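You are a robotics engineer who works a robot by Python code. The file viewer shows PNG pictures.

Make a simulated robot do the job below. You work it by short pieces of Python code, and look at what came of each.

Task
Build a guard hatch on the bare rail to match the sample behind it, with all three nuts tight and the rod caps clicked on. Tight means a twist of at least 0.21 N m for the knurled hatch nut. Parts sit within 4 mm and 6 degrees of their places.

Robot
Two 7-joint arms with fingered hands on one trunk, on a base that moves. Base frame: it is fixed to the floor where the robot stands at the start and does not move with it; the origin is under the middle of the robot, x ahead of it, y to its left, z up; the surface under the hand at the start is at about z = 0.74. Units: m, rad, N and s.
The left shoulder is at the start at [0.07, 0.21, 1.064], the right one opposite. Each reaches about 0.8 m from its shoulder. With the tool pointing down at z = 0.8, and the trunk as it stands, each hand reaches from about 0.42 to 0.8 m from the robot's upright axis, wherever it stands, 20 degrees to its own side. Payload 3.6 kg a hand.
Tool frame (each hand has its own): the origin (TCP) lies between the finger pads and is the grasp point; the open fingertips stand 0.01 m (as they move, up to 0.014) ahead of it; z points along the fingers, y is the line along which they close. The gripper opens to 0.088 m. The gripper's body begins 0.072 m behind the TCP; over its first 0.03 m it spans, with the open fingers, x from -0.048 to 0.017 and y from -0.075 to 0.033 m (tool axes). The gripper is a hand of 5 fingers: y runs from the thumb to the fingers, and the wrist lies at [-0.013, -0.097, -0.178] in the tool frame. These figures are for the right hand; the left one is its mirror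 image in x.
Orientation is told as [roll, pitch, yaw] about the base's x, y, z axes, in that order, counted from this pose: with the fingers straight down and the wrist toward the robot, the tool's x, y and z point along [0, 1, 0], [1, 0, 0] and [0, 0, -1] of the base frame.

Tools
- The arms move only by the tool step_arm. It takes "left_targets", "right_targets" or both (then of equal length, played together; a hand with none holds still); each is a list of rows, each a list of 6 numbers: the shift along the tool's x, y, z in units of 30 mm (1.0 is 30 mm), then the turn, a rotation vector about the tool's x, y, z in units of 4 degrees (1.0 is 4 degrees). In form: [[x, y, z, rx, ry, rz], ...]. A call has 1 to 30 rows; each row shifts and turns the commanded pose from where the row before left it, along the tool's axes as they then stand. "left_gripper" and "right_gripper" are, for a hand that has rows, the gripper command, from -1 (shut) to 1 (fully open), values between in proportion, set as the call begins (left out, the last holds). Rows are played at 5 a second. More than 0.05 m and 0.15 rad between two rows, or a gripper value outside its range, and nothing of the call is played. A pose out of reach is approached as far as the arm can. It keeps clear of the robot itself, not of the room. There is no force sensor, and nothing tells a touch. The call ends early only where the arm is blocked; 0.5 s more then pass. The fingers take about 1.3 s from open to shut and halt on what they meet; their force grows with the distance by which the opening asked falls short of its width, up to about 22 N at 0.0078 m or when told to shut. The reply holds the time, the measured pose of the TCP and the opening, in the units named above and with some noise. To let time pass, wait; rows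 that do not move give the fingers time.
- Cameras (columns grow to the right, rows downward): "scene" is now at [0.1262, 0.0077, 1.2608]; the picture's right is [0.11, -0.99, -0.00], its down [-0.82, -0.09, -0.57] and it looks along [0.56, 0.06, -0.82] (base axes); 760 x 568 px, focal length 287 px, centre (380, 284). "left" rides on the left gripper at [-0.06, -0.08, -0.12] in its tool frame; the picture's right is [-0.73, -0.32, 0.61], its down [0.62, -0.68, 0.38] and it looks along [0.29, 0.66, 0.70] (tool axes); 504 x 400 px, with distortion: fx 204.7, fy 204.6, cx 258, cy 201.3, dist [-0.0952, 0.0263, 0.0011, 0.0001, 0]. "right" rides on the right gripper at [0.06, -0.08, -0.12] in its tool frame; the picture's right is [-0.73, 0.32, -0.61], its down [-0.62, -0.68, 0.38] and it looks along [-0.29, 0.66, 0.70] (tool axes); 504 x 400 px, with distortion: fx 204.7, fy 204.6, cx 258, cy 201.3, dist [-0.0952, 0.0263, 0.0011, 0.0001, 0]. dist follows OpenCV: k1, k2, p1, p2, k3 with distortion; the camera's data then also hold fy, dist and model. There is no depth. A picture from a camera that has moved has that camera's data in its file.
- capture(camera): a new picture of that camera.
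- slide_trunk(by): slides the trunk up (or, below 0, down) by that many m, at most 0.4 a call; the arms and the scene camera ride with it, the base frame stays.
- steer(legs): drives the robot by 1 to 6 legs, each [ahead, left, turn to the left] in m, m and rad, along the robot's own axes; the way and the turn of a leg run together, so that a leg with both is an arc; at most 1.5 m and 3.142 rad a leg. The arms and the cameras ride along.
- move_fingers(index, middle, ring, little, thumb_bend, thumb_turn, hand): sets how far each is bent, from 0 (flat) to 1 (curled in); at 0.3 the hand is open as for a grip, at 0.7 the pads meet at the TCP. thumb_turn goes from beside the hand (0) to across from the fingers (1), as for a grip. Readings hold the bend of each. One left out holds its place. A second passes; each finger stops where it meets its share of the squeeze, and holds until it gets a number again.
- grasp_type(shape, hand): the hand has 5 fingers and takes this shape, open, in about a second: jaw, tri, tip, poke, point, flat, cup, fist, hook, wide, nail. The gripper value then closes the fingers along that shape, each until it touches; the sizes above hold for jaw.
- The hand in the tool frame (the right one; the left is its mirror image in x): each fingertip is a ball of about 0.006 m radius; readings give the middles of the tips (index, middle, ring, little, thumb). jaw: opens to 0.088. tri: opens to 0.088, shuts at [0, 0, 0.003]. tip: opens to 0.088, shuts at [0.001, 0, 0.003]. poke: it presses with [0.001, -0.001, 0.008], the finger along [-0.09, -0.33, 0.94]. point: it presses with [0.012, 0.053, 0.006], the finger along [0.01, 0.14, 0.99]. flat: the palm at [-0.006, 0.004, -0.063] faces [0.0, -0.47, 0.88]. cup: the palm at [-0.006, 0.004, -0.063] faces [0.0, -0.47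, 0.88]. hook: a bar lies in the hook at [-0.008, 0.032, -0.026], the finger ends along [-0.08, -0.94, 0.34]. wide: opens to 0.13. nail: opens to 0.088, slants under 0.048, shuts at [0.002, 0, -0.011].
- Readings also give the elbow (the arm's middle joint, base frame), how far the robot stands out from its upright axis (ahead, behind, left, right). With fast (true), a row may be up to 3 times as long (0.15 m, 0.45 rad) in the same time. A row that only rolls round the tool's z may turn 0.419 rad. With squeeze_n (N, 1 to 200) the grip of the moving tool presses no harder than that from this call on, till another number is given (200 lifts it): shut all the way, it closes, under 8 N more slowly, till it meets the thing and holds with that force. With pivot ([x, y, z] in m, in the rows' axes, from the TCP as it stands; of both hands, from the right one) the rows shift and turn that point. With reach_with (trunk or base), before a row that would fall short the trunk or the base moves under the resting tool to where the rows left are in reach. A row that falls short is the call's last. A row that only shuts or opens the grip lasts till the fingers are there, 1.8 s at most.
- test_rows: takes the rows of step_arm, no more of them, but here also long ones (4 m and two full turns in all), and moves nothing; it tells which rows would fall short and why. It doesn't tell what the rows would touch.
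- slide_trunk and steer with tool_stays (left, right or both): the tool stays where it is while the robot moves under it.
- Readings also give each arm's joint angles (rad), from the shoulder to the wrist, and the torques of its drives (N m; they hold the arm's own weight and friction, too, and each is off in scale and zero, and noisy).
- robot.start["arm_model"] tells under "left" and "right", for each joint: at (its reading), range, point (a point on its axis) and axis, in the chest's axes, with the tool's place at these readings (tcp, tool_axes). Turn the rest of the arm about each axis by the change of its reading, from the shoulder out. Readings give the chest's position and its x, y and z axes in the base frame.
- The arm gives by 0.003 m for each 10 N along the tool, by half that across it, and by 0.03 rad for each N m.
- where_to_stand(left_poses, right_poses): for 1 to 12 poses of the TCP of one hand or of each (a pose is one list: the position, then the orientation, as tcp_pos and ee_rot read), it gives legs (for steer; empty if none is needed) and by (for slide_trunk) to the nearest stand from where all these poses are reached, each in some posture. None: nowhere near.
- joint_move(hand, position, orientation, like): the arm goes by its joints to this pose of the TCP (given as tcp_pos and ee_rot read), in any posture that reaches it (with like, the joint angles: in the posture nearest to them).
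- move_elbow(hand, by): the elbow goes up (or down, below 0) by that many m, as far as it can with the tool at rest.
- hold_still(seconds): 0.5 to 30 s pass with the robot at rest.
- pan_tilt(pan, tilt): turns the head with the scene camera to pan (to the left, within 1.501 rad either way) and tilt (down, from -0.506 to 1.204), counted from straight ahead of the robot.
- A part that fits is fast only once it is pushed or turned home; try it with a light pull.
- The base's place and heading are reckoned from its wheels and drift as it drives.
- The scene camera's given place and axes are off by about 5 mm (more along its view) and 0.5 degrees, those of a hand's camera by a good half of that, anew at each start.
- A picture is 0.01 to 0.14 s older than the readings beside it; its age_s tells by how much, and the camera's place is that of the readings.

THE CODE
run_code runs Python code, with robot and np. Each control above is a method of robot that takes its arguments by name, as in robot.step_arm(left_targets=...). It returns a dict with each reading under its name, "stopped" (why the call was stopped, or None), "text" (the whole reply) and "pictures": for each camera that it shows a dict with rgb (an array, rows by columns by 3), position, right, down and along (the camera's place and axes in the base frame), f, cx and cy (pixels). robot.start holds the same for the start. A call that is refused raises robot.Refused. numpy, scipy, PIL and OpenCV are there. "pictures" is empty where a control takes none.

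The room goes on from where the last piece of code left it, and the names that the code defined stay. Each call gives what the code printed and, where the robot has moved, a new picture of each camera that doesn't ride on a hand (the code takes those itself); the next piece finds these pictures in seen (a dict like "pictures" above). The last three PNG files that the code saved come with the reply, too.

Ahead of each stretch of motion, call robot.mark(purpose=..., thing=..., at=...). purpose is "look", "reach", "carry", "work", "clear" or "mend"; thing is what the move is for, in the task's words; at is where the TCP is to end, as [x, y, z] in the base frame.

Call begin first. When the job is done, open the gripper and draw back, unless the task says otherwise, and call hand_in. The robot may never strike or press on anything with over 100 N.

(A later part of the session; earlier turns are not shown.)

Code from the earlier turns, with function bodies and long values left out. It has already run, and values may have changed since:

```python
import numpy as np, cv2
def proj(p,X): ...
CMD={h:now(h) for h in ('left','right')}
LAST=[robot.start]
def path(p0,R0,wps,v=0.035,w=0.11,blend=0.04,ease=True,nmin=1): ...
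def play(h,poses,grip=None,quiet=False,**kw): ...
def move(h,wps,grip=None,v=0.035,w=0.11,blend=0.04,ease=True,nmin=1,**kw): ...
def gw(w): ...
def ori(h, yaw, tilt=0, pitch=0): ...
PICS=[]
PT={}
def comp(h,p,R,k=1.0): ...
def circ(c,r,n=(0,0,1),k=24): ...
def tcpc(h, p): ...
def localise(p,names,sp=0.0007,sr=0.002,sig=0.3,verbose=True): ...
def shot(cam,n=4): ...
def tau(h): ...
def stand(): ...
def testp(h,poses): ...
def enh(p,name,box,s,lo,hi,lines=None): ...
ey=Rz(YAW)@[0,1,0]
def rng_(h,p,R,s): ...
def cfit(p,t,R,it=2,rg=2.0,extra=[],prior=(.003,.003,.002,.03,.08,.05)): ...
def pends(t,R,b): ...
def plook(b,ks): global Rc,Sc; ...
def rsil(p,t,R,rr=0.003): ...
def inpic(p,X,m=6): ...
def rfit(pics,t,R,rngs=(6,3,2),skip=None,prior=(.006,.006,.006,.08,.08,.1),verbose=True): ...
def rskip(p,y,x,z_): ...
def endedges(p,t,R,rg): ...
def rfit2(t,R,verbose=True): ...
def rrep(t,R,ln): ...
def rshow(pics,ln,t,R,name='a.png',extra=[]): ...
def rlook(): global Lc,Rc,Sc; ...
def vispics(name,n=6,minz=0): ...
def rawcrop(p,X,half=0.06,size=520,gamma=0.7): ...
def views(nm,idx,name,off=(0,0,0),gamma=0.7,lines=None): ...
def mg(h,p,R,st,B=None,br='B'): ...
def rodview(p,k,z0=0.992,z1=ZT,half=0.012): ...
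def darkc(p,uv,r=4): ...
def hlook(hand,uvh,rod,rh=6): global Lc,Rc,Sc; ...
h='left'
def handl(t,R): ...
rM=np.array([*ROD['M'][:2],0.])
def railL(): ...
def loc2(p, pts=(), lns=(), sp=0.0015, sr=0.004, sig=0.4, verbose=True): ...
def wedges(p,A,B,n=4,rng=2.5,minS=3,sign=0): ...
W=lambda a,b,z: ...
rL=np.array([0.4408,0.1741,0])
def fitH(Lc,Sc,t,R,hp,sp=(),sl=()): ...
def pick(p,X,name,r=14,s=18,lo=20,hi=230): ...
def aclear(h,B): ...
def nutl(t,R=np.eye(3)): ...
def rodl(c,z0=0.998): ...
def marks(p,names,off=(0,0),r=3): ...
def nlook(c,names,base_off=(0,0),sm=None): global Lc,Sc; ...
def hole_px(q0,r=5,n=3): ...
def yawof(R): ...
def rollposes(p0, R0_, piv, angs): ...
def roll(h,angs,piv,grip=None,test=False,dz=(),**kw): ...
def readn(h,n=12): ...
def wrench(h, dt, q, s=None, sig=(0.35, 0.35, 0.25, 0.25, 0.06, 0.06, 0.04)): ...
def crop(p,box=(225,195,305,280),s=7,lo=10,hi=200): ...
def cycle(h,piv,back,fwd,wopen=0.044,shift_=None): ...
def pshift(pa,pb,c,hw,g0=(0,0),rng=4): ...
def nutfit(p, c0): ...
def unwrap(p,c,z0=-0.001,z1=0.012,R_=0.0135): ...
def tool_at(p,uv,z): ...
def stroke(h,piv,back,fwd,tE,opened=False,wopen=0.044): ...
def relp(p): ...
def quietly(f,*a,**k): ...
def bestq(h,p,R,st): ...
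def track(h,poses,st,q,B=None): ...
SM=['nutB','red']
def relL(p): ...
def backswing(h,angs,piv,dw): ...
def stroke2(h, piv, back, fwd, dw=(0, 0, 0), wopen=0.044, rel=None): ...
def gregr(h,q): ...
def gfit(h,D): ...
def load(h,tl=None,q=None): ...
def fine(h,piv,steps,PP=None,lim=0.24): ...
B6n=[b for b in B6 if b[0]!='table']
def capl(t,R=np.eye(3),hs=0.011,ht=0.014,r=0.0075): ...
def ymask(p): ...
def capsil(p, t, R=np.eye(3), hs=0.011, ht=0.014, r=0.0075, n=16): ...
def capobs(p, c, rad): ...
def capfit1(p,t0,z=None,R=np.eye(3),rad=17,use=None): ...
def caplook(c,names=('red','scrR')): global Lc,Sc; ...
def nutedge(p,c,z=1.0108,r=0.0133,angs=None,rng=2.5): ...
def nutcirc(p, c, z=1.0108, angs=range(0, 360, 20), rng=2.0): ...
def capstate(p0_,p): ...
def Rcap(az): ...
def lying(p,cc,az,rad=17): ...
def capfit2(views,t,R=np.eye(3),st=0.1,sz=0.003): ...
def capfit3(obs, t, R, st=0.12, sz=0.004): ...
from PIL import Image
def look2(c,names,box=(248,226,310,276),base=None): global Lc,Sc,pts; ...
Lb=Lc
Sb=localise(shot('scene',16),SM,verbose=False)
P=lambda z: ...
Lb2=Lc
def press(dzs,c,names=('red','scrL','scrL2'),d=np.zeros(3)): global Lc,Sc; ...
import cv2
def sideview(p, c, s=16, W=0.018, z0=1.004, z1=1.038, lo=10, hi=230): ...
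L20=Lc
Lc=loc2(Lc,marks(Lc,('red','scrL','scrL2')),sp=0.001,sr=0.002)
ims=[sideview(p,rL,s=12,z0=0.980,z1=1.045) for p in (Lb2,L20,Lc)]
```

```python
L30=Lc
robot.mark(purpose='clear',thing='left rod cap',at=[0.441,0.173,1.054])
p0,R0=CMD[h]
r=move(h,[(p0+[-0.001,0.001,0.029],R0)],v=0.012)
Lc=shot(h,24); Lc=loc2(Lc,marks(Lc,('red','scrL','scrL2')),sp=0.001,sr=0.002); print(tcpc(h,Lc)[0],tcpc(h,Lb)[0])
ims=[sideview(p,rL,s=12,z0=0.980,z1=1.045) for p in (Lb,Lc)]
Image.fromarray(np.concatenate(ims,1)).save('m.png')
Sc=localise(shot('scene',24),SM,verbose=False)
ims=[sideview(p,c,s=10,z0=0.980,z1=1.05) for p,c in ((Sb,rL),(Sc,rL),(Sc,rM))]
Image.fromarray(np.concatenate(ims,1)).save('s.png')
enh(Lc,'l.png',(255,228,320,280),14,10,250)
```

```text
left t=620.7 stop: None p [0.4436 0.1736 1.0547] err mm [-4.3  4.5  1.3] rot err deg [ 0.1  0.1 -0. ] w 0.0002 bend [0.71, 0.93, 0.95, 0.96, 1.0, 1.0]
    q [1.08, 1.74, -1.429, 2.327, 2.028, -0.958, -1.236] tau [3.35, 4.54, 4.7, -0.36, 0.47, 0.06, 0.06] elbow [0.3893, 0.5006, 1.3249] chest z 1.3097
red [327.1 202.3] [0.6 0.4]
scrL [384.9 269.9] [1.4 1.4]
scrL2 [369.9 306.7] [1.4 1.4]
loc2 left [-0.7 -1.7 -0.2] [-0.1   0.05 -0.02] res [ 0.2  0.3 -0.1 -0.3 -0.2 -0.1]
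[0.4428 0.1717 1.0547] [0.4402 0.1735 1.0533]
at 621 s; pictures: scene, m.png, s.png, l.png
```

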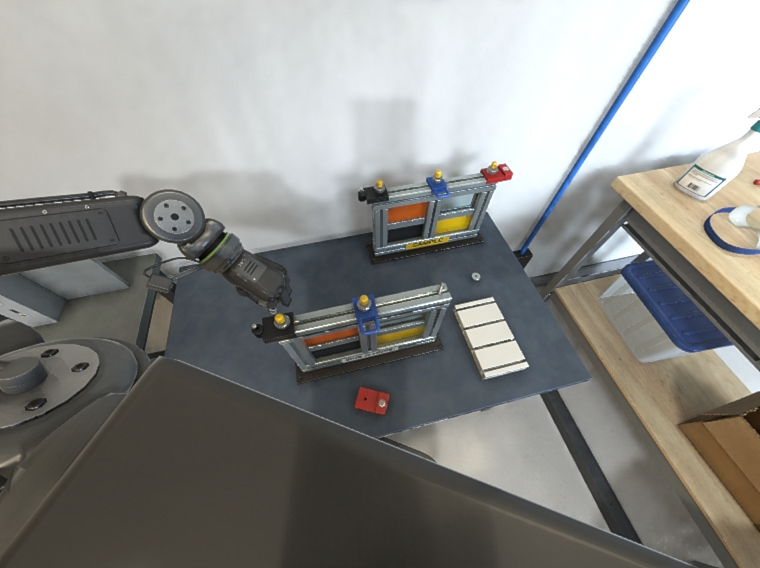

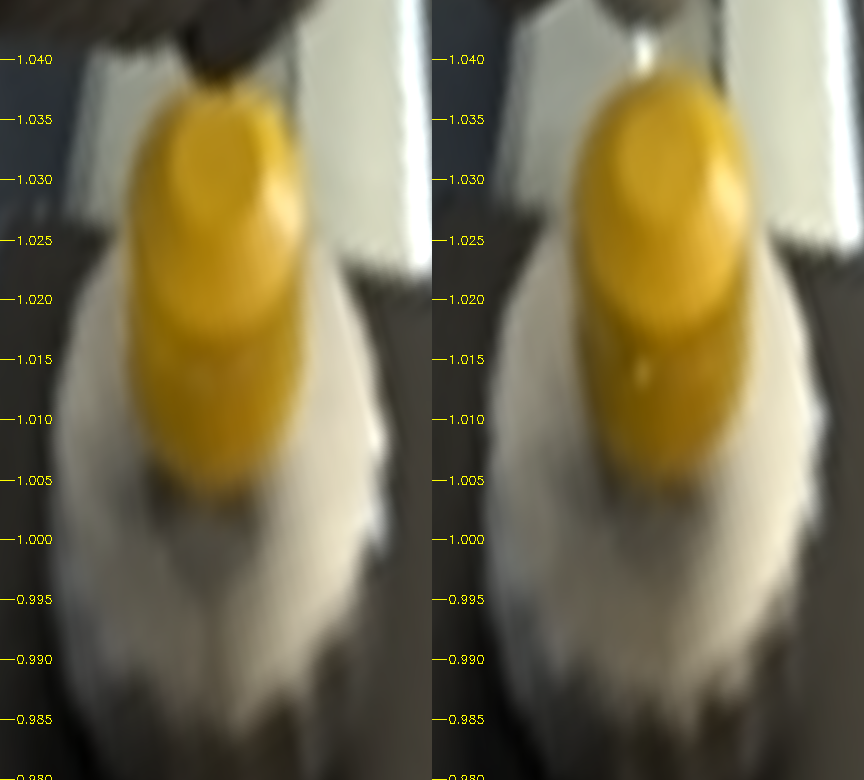

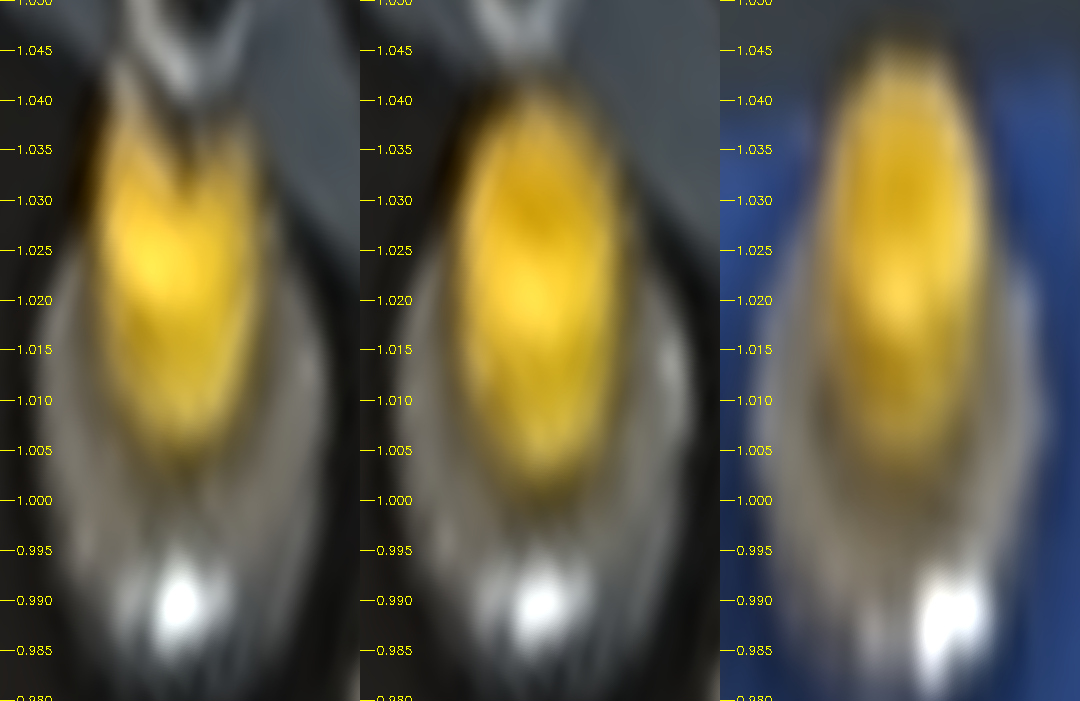

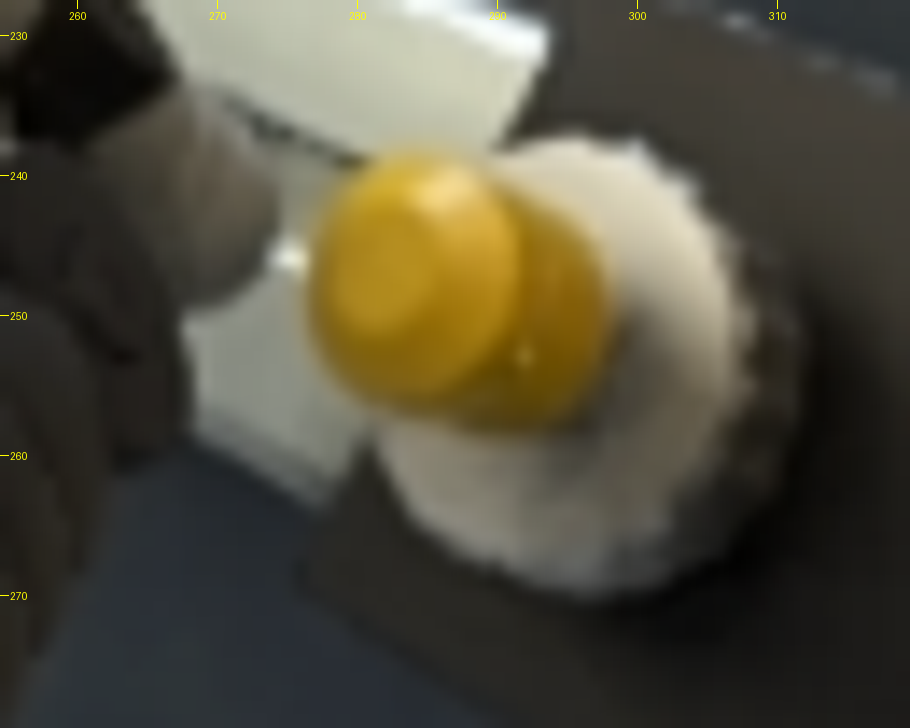

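```python
Lafter=Lc; Safter=Sc
print(len(PICS), type(PICS))
print([k for k in PT])
sM=np.array([0.754,-0.268,0]); sL=sM+0.1597*ey; sR=sM-0.1597*ey; print(sL,sR)
P_=list(PICS.values()) if isinstance(PICS,dict) else PICS
for nm,c in (('L',sL),('M',sM),('R',sR)):
    X=c+[0,0,1.02]; o=[]
    for i,p in enumerate(P_):
        v=X-np.array(p['position']); 
        if v@np.array(p['along'])<0.3*np.linalg.norm(v): continue
        uv=proj(p,X)[0]; H,W=p['rgb'].shape[:2]
        if not(10<uv[0]<W-10 and 10<uv[1]<H-10): continue
        sc=np.linalg.norm(proj(p,X+[0,0,0.001])[0]-uv)
        o.append((round(sc,2),i,p['cam'],round(float(np.linalg.norm(v)),2),round(float(np.degrees(np.arcsin(-v[2]/np.linalg.norm(v)))))))
    o.sort(reverse=True); print(nm,o[:16])
```

```text
405 <class 'list'>
['black', 'pin', 'nutB', 'post3', 'post2', 'rodL', 'rodR', 'scrL', 'scrR', 'rodLb', 'rodRb', 'cap1', 'cap2', 'scrL2', 'tFL', 'tNL', 'cap3', 'post1', 'scrR2', 'rodM', 'red']
[ 0.7609 -0.1085  0.    ] [ 0.7471 -0.4275  0.    ]
L [(np.float64(1.36), 148, 'right', 0.4, -2), (np.float64(1.35), 35, 'right', 0.29, 7), (np.float64(1.11), 269, 'left', 0.43, 14), (np.float64(1.1), 282, 'left', 0.43, 14), (np.float64(1.08), 295, 'left', 0.55, -11), (np.float64(0.93), 363, 'left', 0.38, -24), (np.float64(0.92), 361, 'left', 0.42, -32), (np.float64(0.9), 362, 'left', 0.42, -32), (np.float64(0.88), 93, 'right', 0.44, -8), (np.float64(0.86), 80, 'right', 0.49, -7), (np.float64(0.85), 82, 'right', 0.49, -7), (np.float64(0.84), 354, 'left', 0.44, 15), (np.float64(0.84), 353, 'left', 0.44, 15), (np.float64(0.84), 92, 'right', 0.43, -6), (np.float64(0.83), 360, 'left', 0.41, -29), (np.float64(0.83), 356, 'left', 0.44, 15)]
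M [(np.float64(1.37), 35, 'right', 0.2, 11), (np.float64(1.11), 148, 'right', 0.47, -2), (np.float64(0.95), 291, 'left', 0.51, 12), (np.float64(0.91), 64, 'right', 0.41, 4), (np.float64(0.89), 55, 'right', 0.41, 7), (np.float64(0.89), 52, 'right', 0.41, 7), (np.float64(0.89), 49, 'right', 0.41, 7), (np.float64(0.87), 373, 'left', 0.48, 16), (np.float64(0.87), 370, 'left', 0.48, 16), (np.float64(0.85), 93, 'right', 0.49, -7), (np.float64(0.85), 45, 'right', 0.42, 6), (np.float64(0.84), 46, 'right', 0.42, 7), (np.float64(0.83), 83, 'right', 0.49, -6), (np.float64(0.83), 61, 'right', 0.42, 6), (np.float64(0.82), 290, 'left', 0.52, 12), (np.float64(0.82), 58, 'right', 0.42, 6)]
R [(np.float64(1.83), 35, 'right', 0.2, 10), (np.float64(1.19), 68, 'right', 0.4, -8), (np.float64(1.09), 65, 'right', 0.4, -6), (np.float64(1.02), 159, 'right', 0.57, -9), (np.float64(1.02), 158, 'right', 0.57, -9), (np.float64(0.94), 230, 'left', 0.63, -8), (np.float64(0.93), 294, 'left', 0.62, 10), (np.float64(0.86), 335, 'left', 0.76, 8), (np.float64(0.79), 160, 'right', 0.56, -5), (np.float64(0.79), 140, 'right', 0.56, 11), (np.float64(0.79), 137, 'right', 0.56, 11), (np.float64(0.78), 293, 'left', 0.63, 9), (np.float64(0.74), 62, 'scene', 0.8, 18), (np.float64(0.74), 59, 'scene', 0.8, 18), (np.float64(0.74), 56, 'scene', 0.8, 18), (np.float64(0.74), 53, 'scene', 0.8, 18)]
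at 621 s; pictures: none, as the robot has not moved
```

```python
ims=[sideview(PICS[i],c,s=9,W=0.02,z0=0.975,z1=1.045,lo=0,hi=255) for i,c in ((35,sL),(35,sM),(35,sR))]
ims2=[sideview(PICS[i],c,s=9,W=0.02,z0=0.975,z1=1.045,lo=0,hi=255) for i,c in ((148,sL),(148,sM),(68,sR))]
Image.fromarray(np.concatenate([np.concatenate(ims,1),np.concatenate(ims2,1)],0)).save('m.png')
```

```text
at 621 s; pictures: m.png
```

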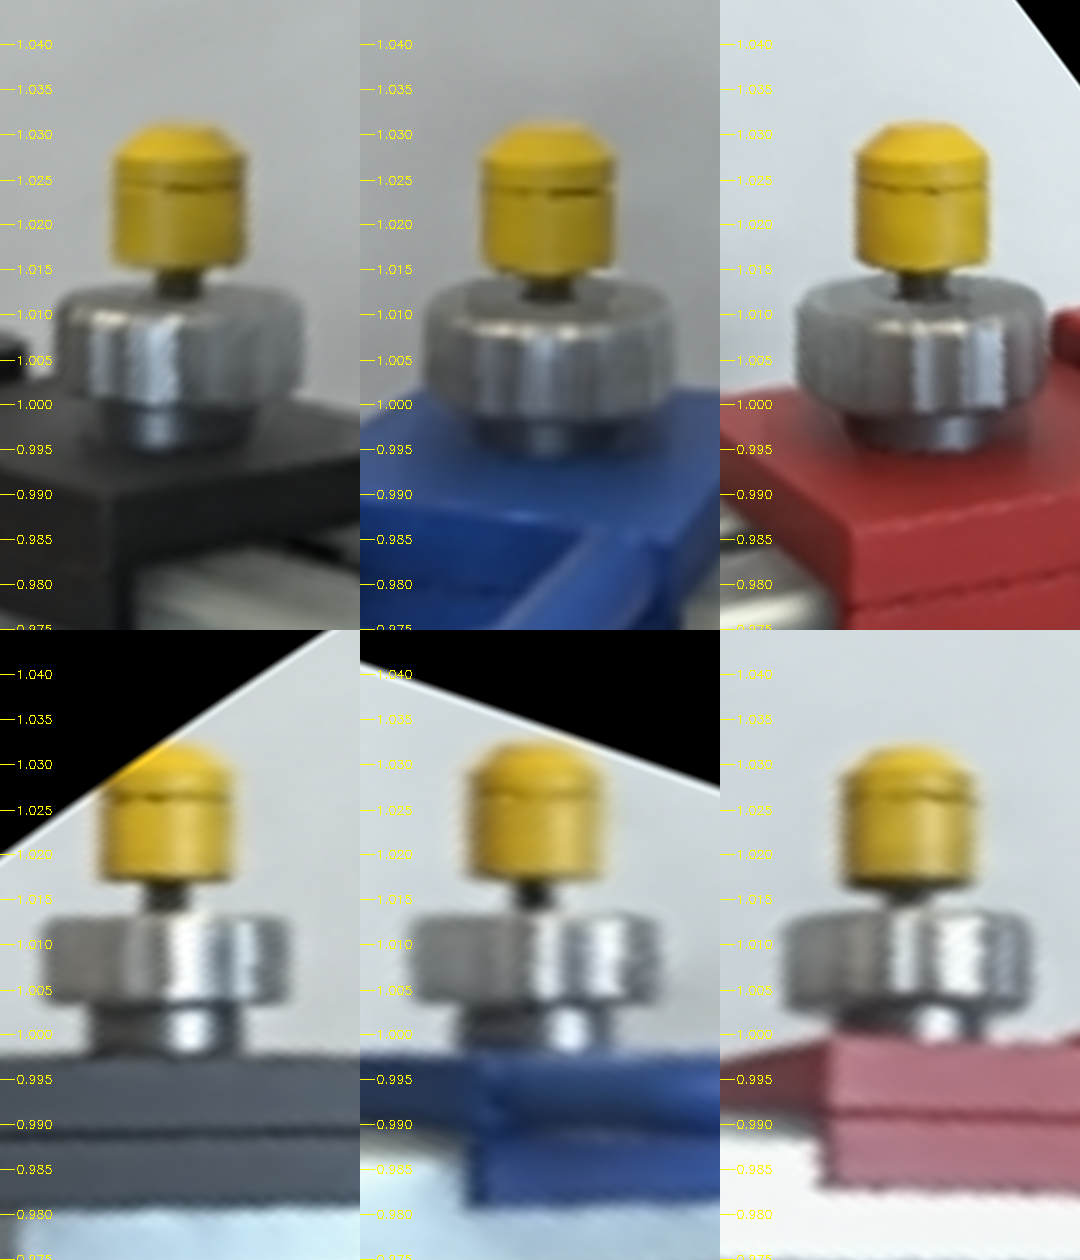

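```python
p0,R0=CMD[h]; ball=np.array([-0.0023,-0.0004,0.0023])
for yw in (-125,-110,-95,-80):
    Rm=ori(h,yw); tg=rM+[0,0,1.0425]-Rm@ball; pc,Rcc=comp(h,tg,Rm); pc=tg-np.array([-0.0068,0.0038,0.001])
    ps=path(p0,R0,[((p0+pc)/2+[0,0,0.018],ori(h,(yw-125)/2)),(pc+[0,0,0.012],Rm),(pc,Rm)],v=0.035,w=0.11)
    qq,M_,E_,C_=track(h,ps,stand(),np.array(LAST[0][h+'_joint angles']),B6n); print(yw,len(ps),np.round(M_,2),np.round(C_.min()*1000),np.round(qq,2),testp(h,ps))
```

```text
-125 7 [0.21 0.21 0.22 0.26 0.3  0.34 0.35] 62.0 [ 1.17  1.15 -1.42  2.16  1.71 -0.95 -0.69] every row is in reach
-110 7 [0.2  0.19 0.18 0.2  0.22 0.24 0.26] 62.0 [ 1.13  1.2  -1.4   2.26  1.49 -0.86 -0.32] every row is in reach
-95 7 [0.19 0.16 0.14 0.13 0.14 0.15 0.16] 62.0 [ 1.09  1.23 -1.4   2.35  1.2  -0.84  0.11] every row is in reach
-80 9 [0.19 0.16 0.13 0.1  0.08 0.07 0.06 0.07 0.08] 62.0 [ 1.06  1.23 -1.39  2.43  0.92 -0.93  0.54] every row is in reach
at 621 s; pictures: scene
```

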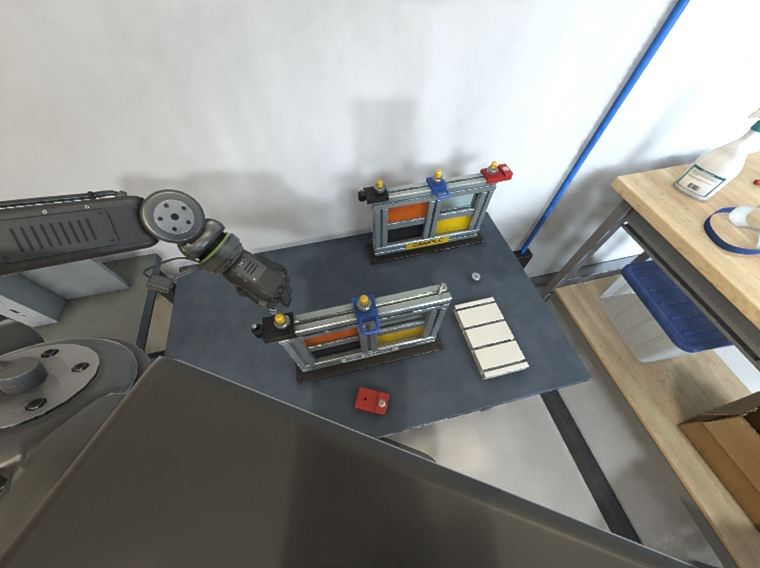

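```python
robot.mark(purpose='reach',thing='middle rod cap',at=[0.436,0.013,1.046])
Rm=R0; tg=rM+[0,0,1.0440]-Rm@ball; pc=tg-np.array([-0.0066,0.0038,0.001])
r=move(h,[((p0+pc)/2+[0,0,0.014],Rm),(pc+[0,0.004,0.010],Rm),(pc,Rm)],v=0.03,blend=0.02)
tfree=tau(h).copy()
NM=('red','scrL','scrL2')
Lc=shot(h,20); pts=marks(Lc,('red',)); Lc=loc2(Lc,pts,sp=0.001,sr=0.002); pt,Rt=tcpc(h,Lc)
print('ball',np.round((pt+Rt@np.array(LAST[0]['left_fingertips'][0])-rM)*1000,1))
ln=capl(rM+[0,0,1.0175],np.eye(3))+[circ(rM+[0,0,1.0108],0.013)]
enh(Lc,'l.png',(250,220,320,280),14,10,250,lines=ln); Mb=Lc
SMb=localise(shot('scene',20),SM,verbose=False)
```

```text
left t=622.6 stop: None p [0.4356 0.0136 1.0457] err mm [-6.7  4.9  0.4] rot err deg [0.09 0.24 0.01] w 0.0002 bend [0.72, 0.93, 0.95, 0.96, 1.0, 1.0]
    q [1.112, 1.159, -1.354, 2.201, 1.686, -0.972, -0.663] tau [8.18, 2.95, 5.18, 0.5, 0.22, 0.38, 0.03] elbow [0.4974, 0.3821, 1.2516] chest z 1.3101
red [406.2 223.6] [ 1.1 -0.2]
loc2 left [ 0.4 -0.7 -0. ] [-0.07 -0.04  0.02] res [-0.2  0.1]
ball [   1.4    2.8 1044.9]
at 623 s; pictures: scene, l.png
```

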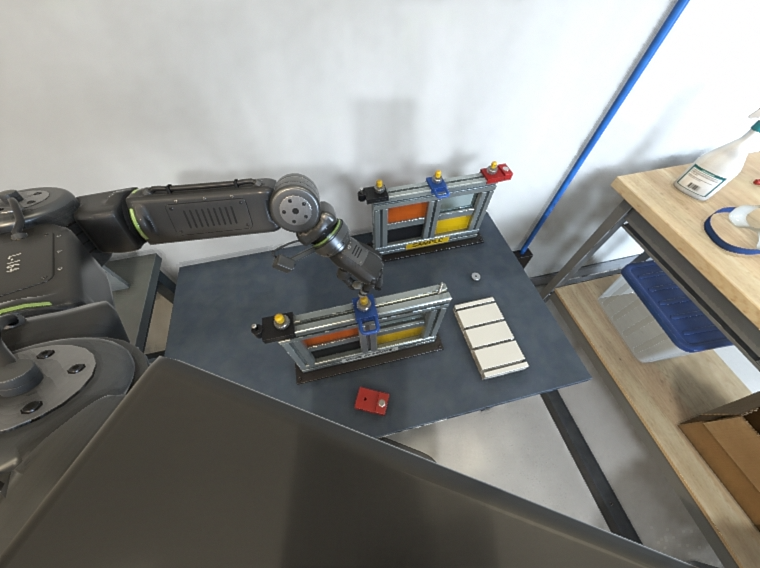

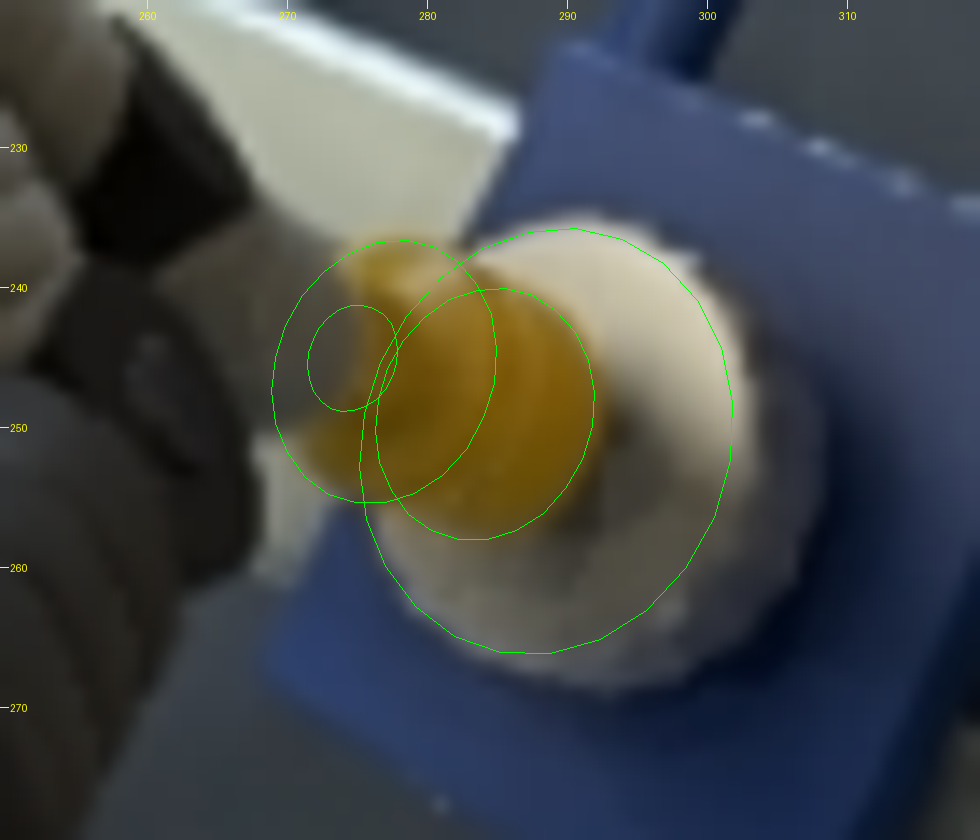

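```python
print(LAST[0]['left_fingertips'][0])
robot.mark(purpose='work',thing='press the middle rod cap home',at=[0.435,0.012,1.036])
p0,R0=CMD[h]; d=np.array([-0.0012,-0.0026,0]); dy=R0@[0,0.001,0]
r=play(h,[(p0+d+[0,0,-0.002],R0),(p0+d+[0,0,-0.0055],R0),(p0+d+[0,0,-0.009],R0),(p0+d+[0,0,-0.012],R0),(p0+d+0.5*dy+[0,0,-0.015],R0),(p0+d+dy+[0,0,-0.018],R0)])
x=wrench(h,tau(h)-tfree,LAST[0][h+'_joint angles'])
Lc=shot(h,20); Lc=loc2(Lc,marks(Lc,('red',)),sp=0.001,sr=0.002); pt,Rt=tcpc(h,Lc)
print('ball',np.round((pt+Rt@np.array(LAST[0]['left_fingertips'][0])-rM)*1000,1),LAST[0]['left_fingertips'][0])
Image.fromarray(np.concatenate([sideview(p,rM,s=12,z0=0.980,z1=1.045) for p in (Mb,Lc)],1)).save('m.png')
Sc=localise(shot('scene',20),SM,verbose=False)
Image.fromarray(np.concatenate([sideview(p,rM,s=10,z0=0.980,z1=1.05) for p in (SMb,Sc)],1)).save('s.png')
```

```text
[-0.0029, -0.0031, 0.0009]
left t=624.3 stop: None p [0.4306 0.0086 1.035 ] err mm [-10.    3.3   7.7] rot err deg [ 0.08  0.27 -0.02] w 0.0002 bend [0.72, 0.93, 0.95, 0.96, 1.0, 1.0]
    q [1.089, 1.138, -1.363, 2.185, 1.66, -0.953, -0.663] tau [3.28, 4.95, -0.68, -2.1, -1.48, -1.23, -0.2] elbow [0.4981, 0.3807, 1.2464] chest z 1.3103
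F [ 1.2 -2.9 19.4] M [ 0.03   0.061 -0.007] sd Mz 0.066 res [ 0.53  0.21 -0.33  0.46 -0.05  0.01  0.01]
red [408.2 225.3] [ 1.9 -0.7]
loc2 left [ 0.9 -1.3 -0.1] [-0.1  -0.08  0.03] res [-0.3  0.2]
ball [  -1.4   -1.  1034.8] [-0.0027, -0.0054, 0.0003]
at 624 s; pictures: scene, m.png, s.png
```

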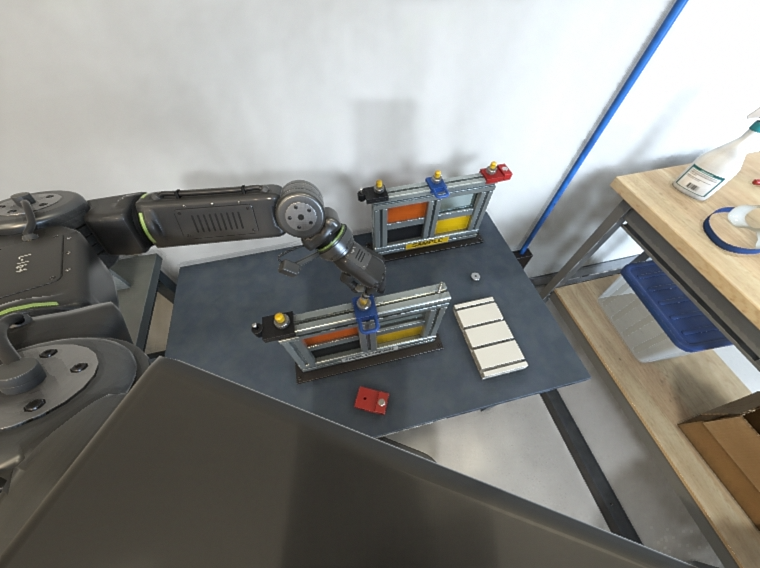

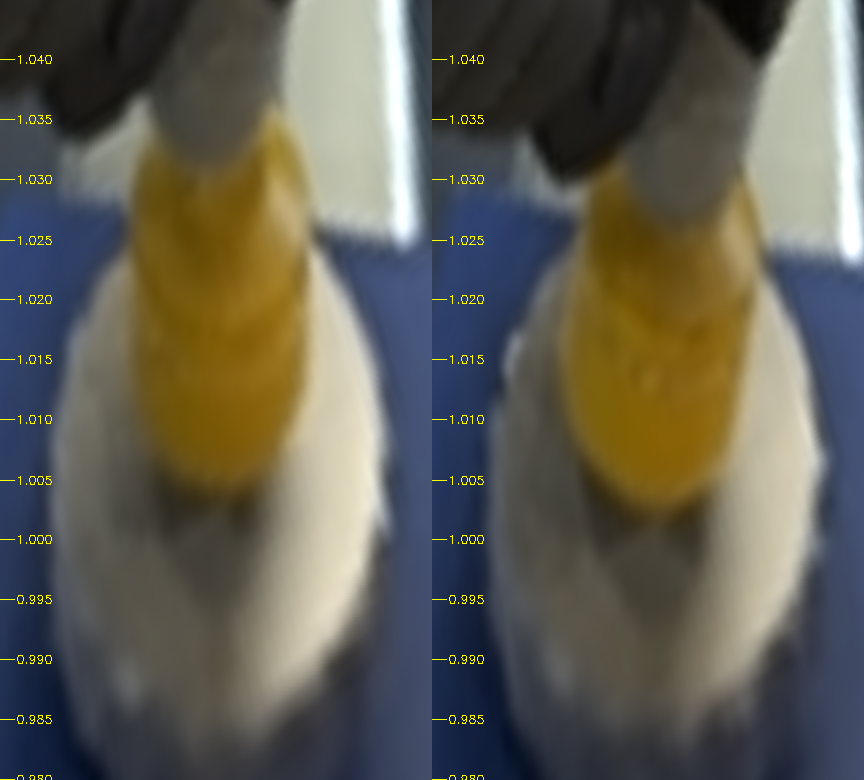

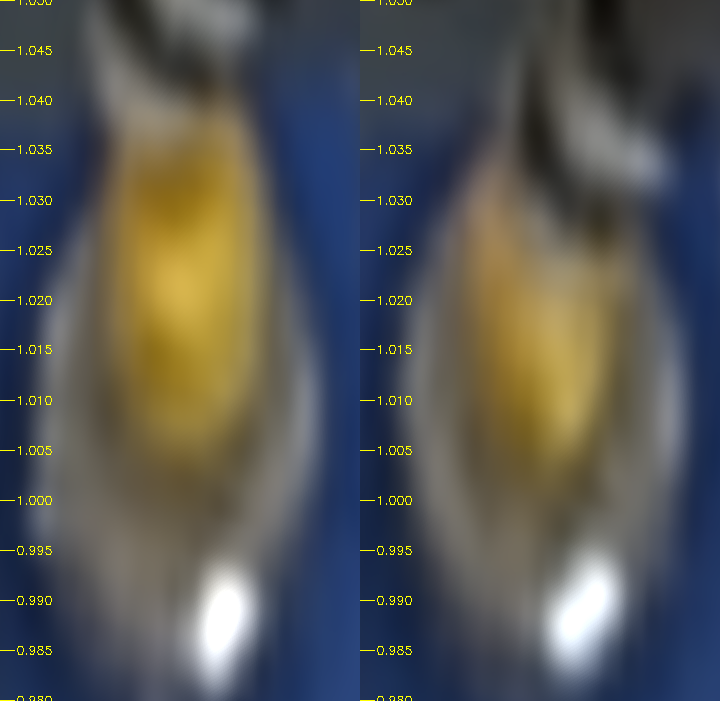

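```python
Mp=Lc
p0,R0=CMD[h]; d=np.array([0.0028,0.0010,0])
r=play(h,[(p0+0.5*d+[0,0,-0.001],R0),(p0+d+[0,0,-0.0025],R0)])
x=wrench(h,tau(h)-tfree,LAST[0][h+'_joint angles'])
Lc=shot(h,20); Lc=loc2(Lc,marks(Lc,('red',)),sp=0.001,sr=0.002); pt,Rt=tcpc(h,Lc)
print('ball',np.round((pt+Rt@np.array(LAST[0]['left_fingertips'][0])-rM)*1000,1),LAST[0]['left_fingertips'][0])
Image.fromarray(np.concatenate([sideview(p,rM,s=12,z0=0.980,z1=1.045) for p in (Mb,Mp,Lc)],1)).save('m.png')
Sc=localise(shot('scene',20),SM,verbose=False)
Image.fromarray(np.concatenate([sideview(p,rM,s=10,z0=0.980,z1=1.05) for p in (SMb,Sc)],1)).save('s.png')
```

```text
left t=625.2 stop: None p [0.4323 0.0089 1.0363] err mm [-11.1   2.6  11.5] rot err deg [-0.16  0.21  0.01] w 0.0002 bend [0.72, 0.93, 0.95, 0.96, 1.0, 1.0]
    q [1.087, 1.141, -1.361, 2.176, 1.67, -0.953, -0.679] tau [1.66, 5.39, -2.08, -4.31, -2.5, -1.45, -0.53] elbow [0.4944, 0.3787, 1.2467] chest z 1.3096
F [ 4.9 -3.6 27.2] M [0.001 0.022 0.201] sd Mz 0.066 res [ 0.34  0.17 -0.25  0.13 -0.01  0.01  0.  ]
red [409.3 224.5] [ 0.3 -0.4]
loc2 left [ 0.3 -0.2 -0.1] [-0.01 -0.03  0.01] res [-0.1  0.1]
ball [  -1.5   -2.  1034.9] [-0.0021, -0.0027, 0.0013]
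at 625 s; pictures: scene, m.png, s.png
```

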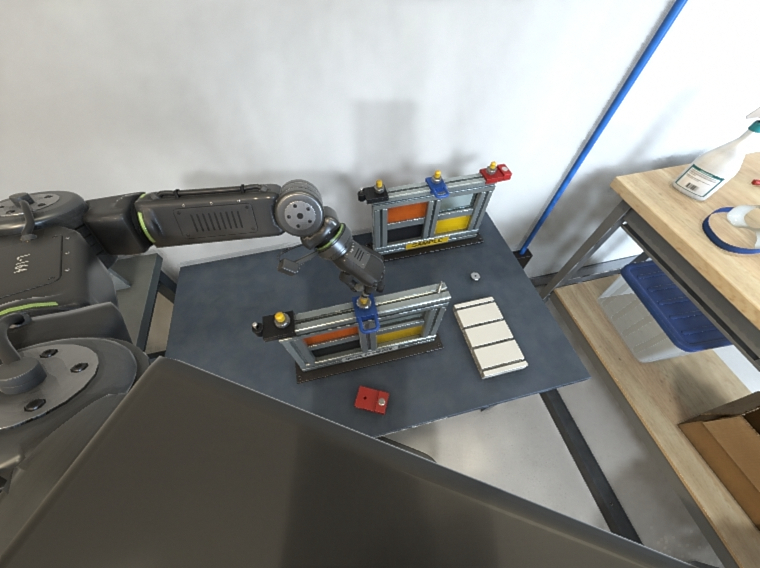

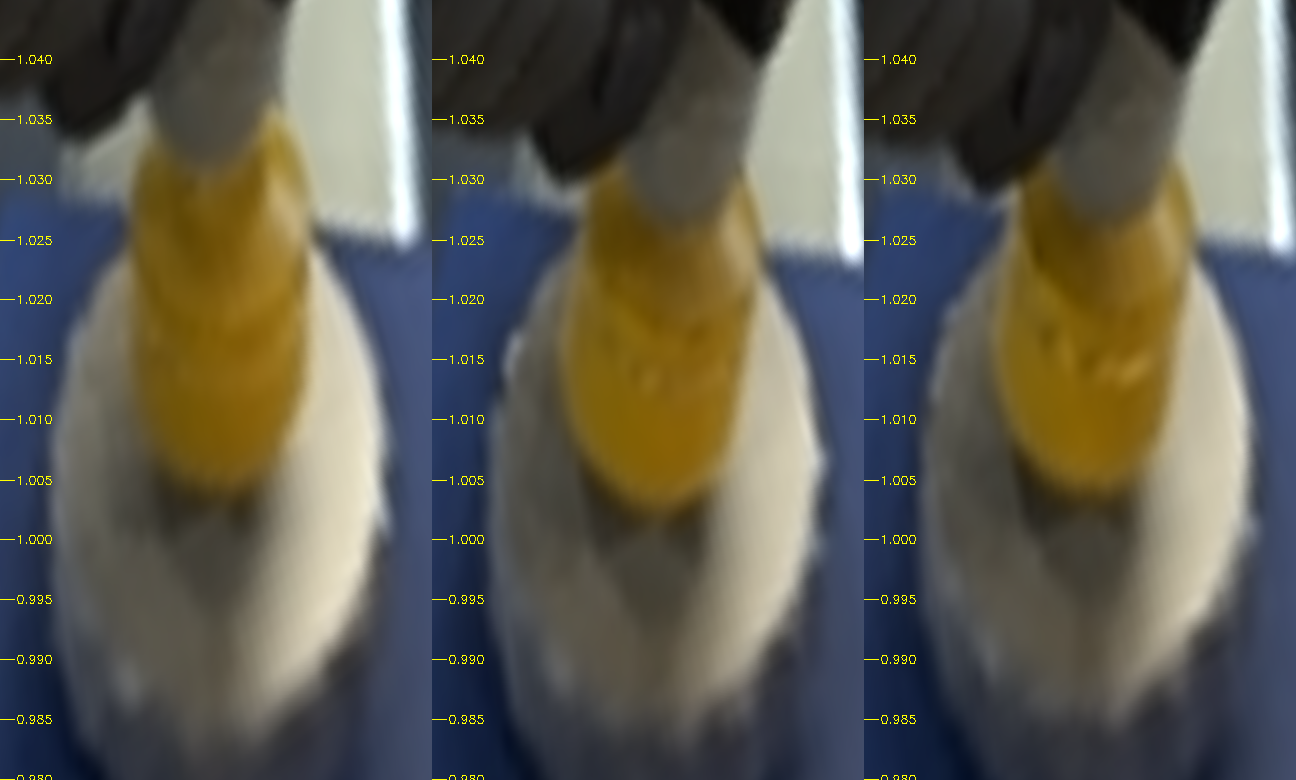

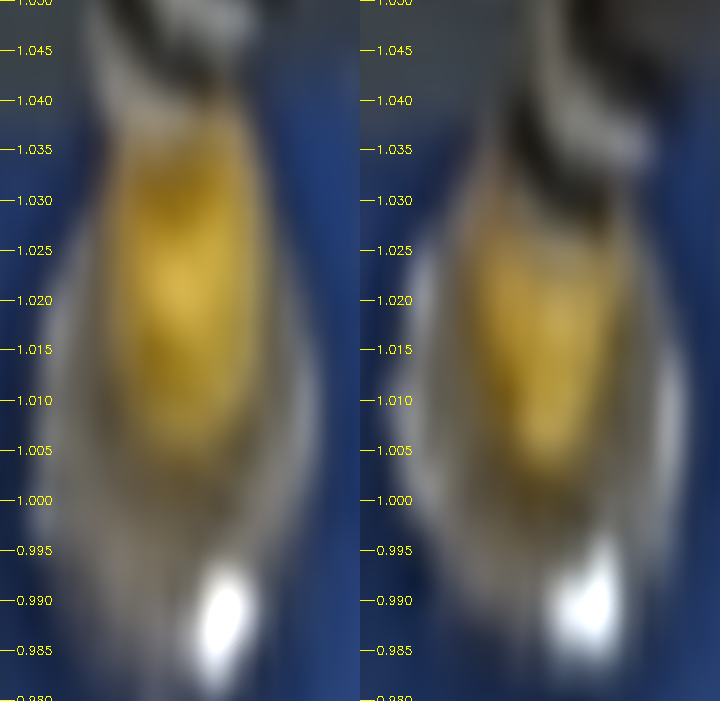

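```python
Mq=Lc
robot.mark(purpose='clear',thing='middle rod cap',at=[0.434,0.012,1.05])
p0,R0=CMD[h]
tg=rM-R0@np.array([-0.0005,-0.002,0])+[0,0,1.050]; pc=tg-np.array([-0.0062,0.0036,0.0])
r=move(h,[(np.array([p0[0]-0.001,p0[1],p0[2]+0.014]),R0),(pc,R0)],v=0.010,blend=0.004)
Lc=shot(h,20); Lc=loc2(Lc,marks(Lc,('red',)),sp=0.001,sr=0.002); pt,Rt=tcpc(h,Lc); print(pt)
Image.fromarray(np.concatenate([sideview(p,rM,s=12,z0=0.980,z1=1.045) for p in (Mb,Mq,Lc)],1)).save('m.png')
Sc=localise(shot('scene',20),SM,verbose=False)
Image.fromarray(np.concatenate([sideview(p,rM,s=10,z0=0.980,z1=1.05) for p in (SMb,Safter,Sc)],1)).save('s.png')
```

```text
left t=626.6 stop: None p [0.435  0.0109 1.0505] err mm [-4.6  2.2  0.5] rot err deg [0.17 0.09 0.06] w 0.0002 bend [0.71, 0.93, 0.95, 0.96, 1.0, 1.0]
    q [1.11, 1.159, -1.339, 2.211, 1.684, -0.981, -0.648] tau [8.29, 2.72, 5.71, 0.68, 0.28, 0.34, 0.1] elbow [0.495, 0.3848, 1.2508] chest z 1.3094
red [408.  224.7] [-0.   0.5]
loc2 left [-0.4 -0.1  0.1] [-0.01  0.04 -0.  ] res [ 0.  -0.1]
[0.4345 0.0108 1.0506]
at 627 s; pictures: scene, m.png, s.png
```

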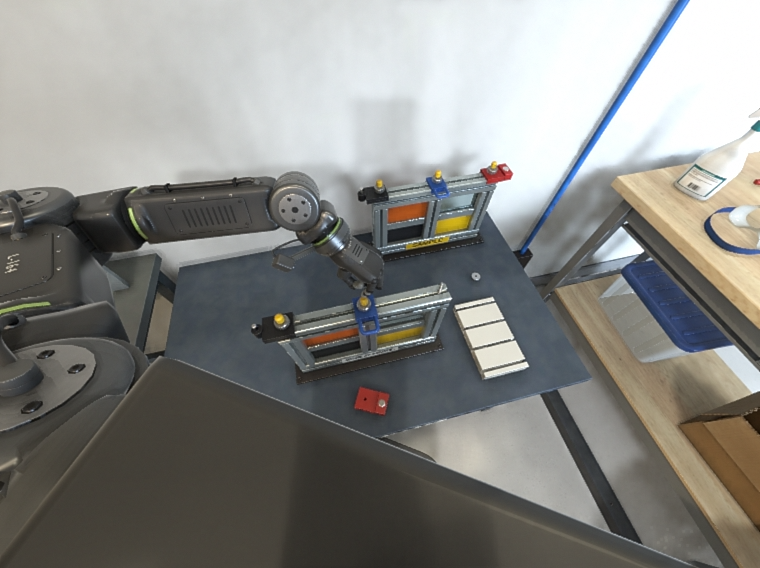

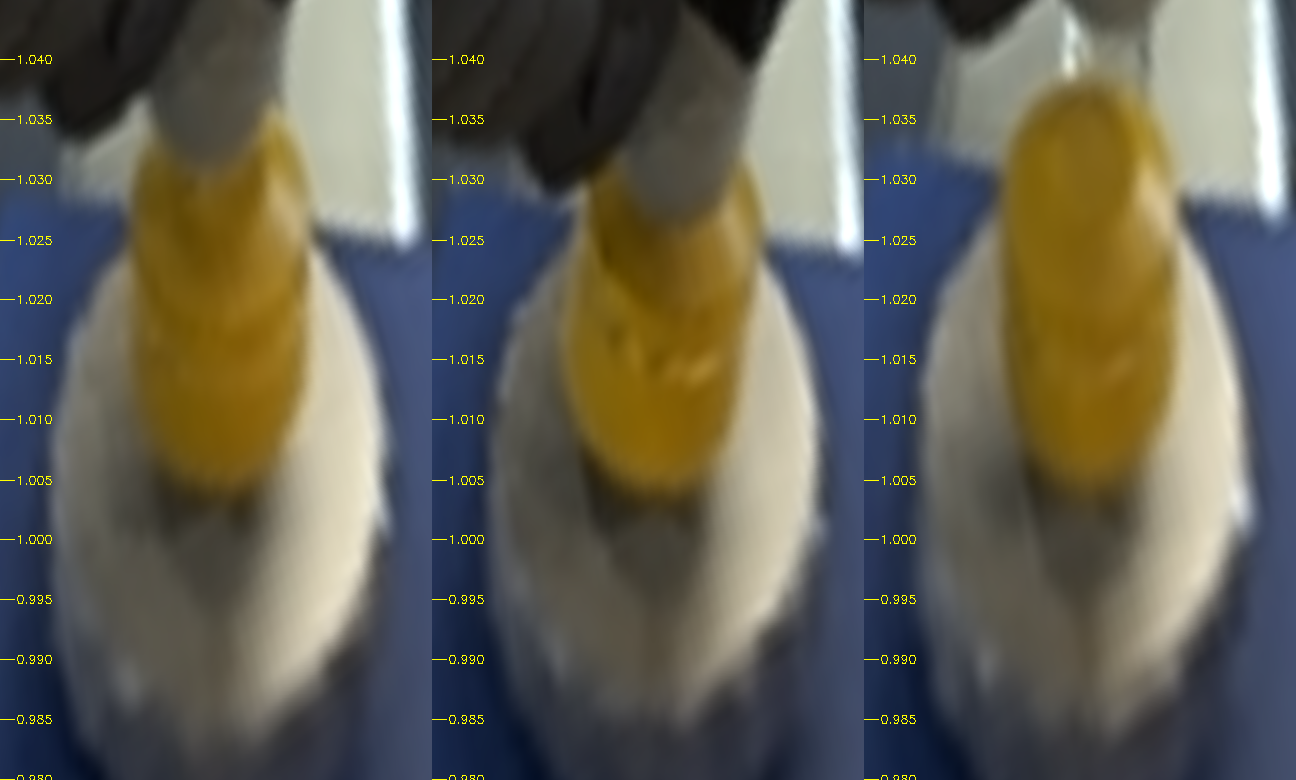

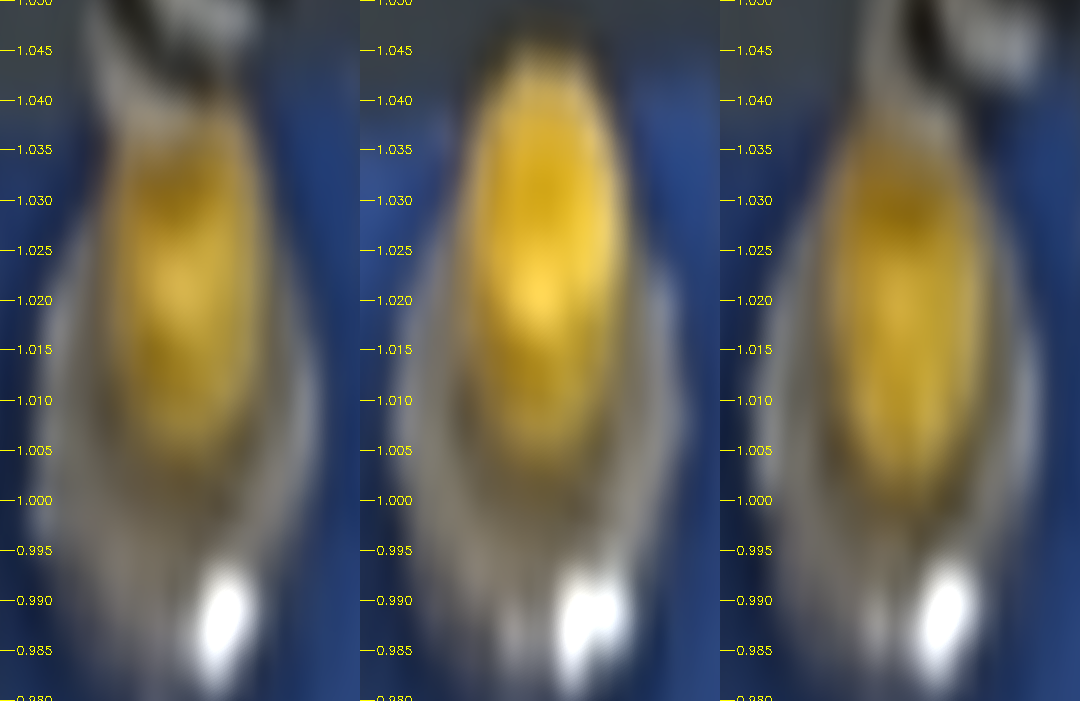

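```python
Mafter=Lc; SMafter=Sc
robot.mark(purpose='reach',thing='middle rod cap, to try it with a light pull',at=[0.434,0.012,1.026])
r=robot.grasp_type(shape='tip',hand='left'); LAST[0]=r
p0,R0=CMD[h]
tg=rM-R0@np.array([-0.0005,-0.0018,0])+[0,0,1.0255]; d=tg-pt; print(np.round(d*1000,1)); d[0]+=0.0008; d[1]-=0.0005
r=move(h,[(p0+d+[0,0,0.012],R0),(p0+d,R0)],grip=gw(0.030),v=0.007,blend=0.004)
Lc=shot(h,12); Lc=loc2(Lc,marks(Lc,('red',)),sp=0.001,sr=0.002); pt,Rt=tcpc(h,Lc)
print('cap in tool',np.round(Rt.T@(rM+[0,0,1.0155]-pt)*1000,1),LAST[0]['left_fingertips'])
ln=capl(rM+[0,0,1.016],np.eye(3))+[circ(rM+[0,0,1.0108],0.013)]
enh(Lc,'l.png',(240,215,310,280),14,10,250,lines=ln)
```

```text
[ -1.    1.6 -25.1]
left t=629.1 stop: None p [0.4332 0.0126 1.026 ] err mm [-6.2  2.9  1.1] rot err deg [-0.    0.13 -0.14] w 0.0279 bend [0.59, 0.93, 0.95, 0.96, 0.57, 1.0]
    q [1.058, 1.15, -1.363, 2.189, 1.641, -0.939, -0.677] tau [8.44, 3.31, 5.56, 0.8, 0.31, 0.3, 0.08] elbow [0.4951, 0.3851, 1.2409] chest z 1.3094
red [405.8 221.2] [ 0.  -0.2]
loc2 left [ 0.1 -0.  -0. ] [ 0.   -0.01  0.  ] res [-0.  0.]
cap in tool [-0.2 -1.7 10.5] [[-0.0004, 0.0186, 0.0035], [0.0071, -0.0039, -0.0393], [0.0211, -0.006, -0.0469], [0.0297, -0.007, -0.0523], [0.0001, -0.0199, 0.0015]]
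at 629 s; pictures: scene, l.png
```

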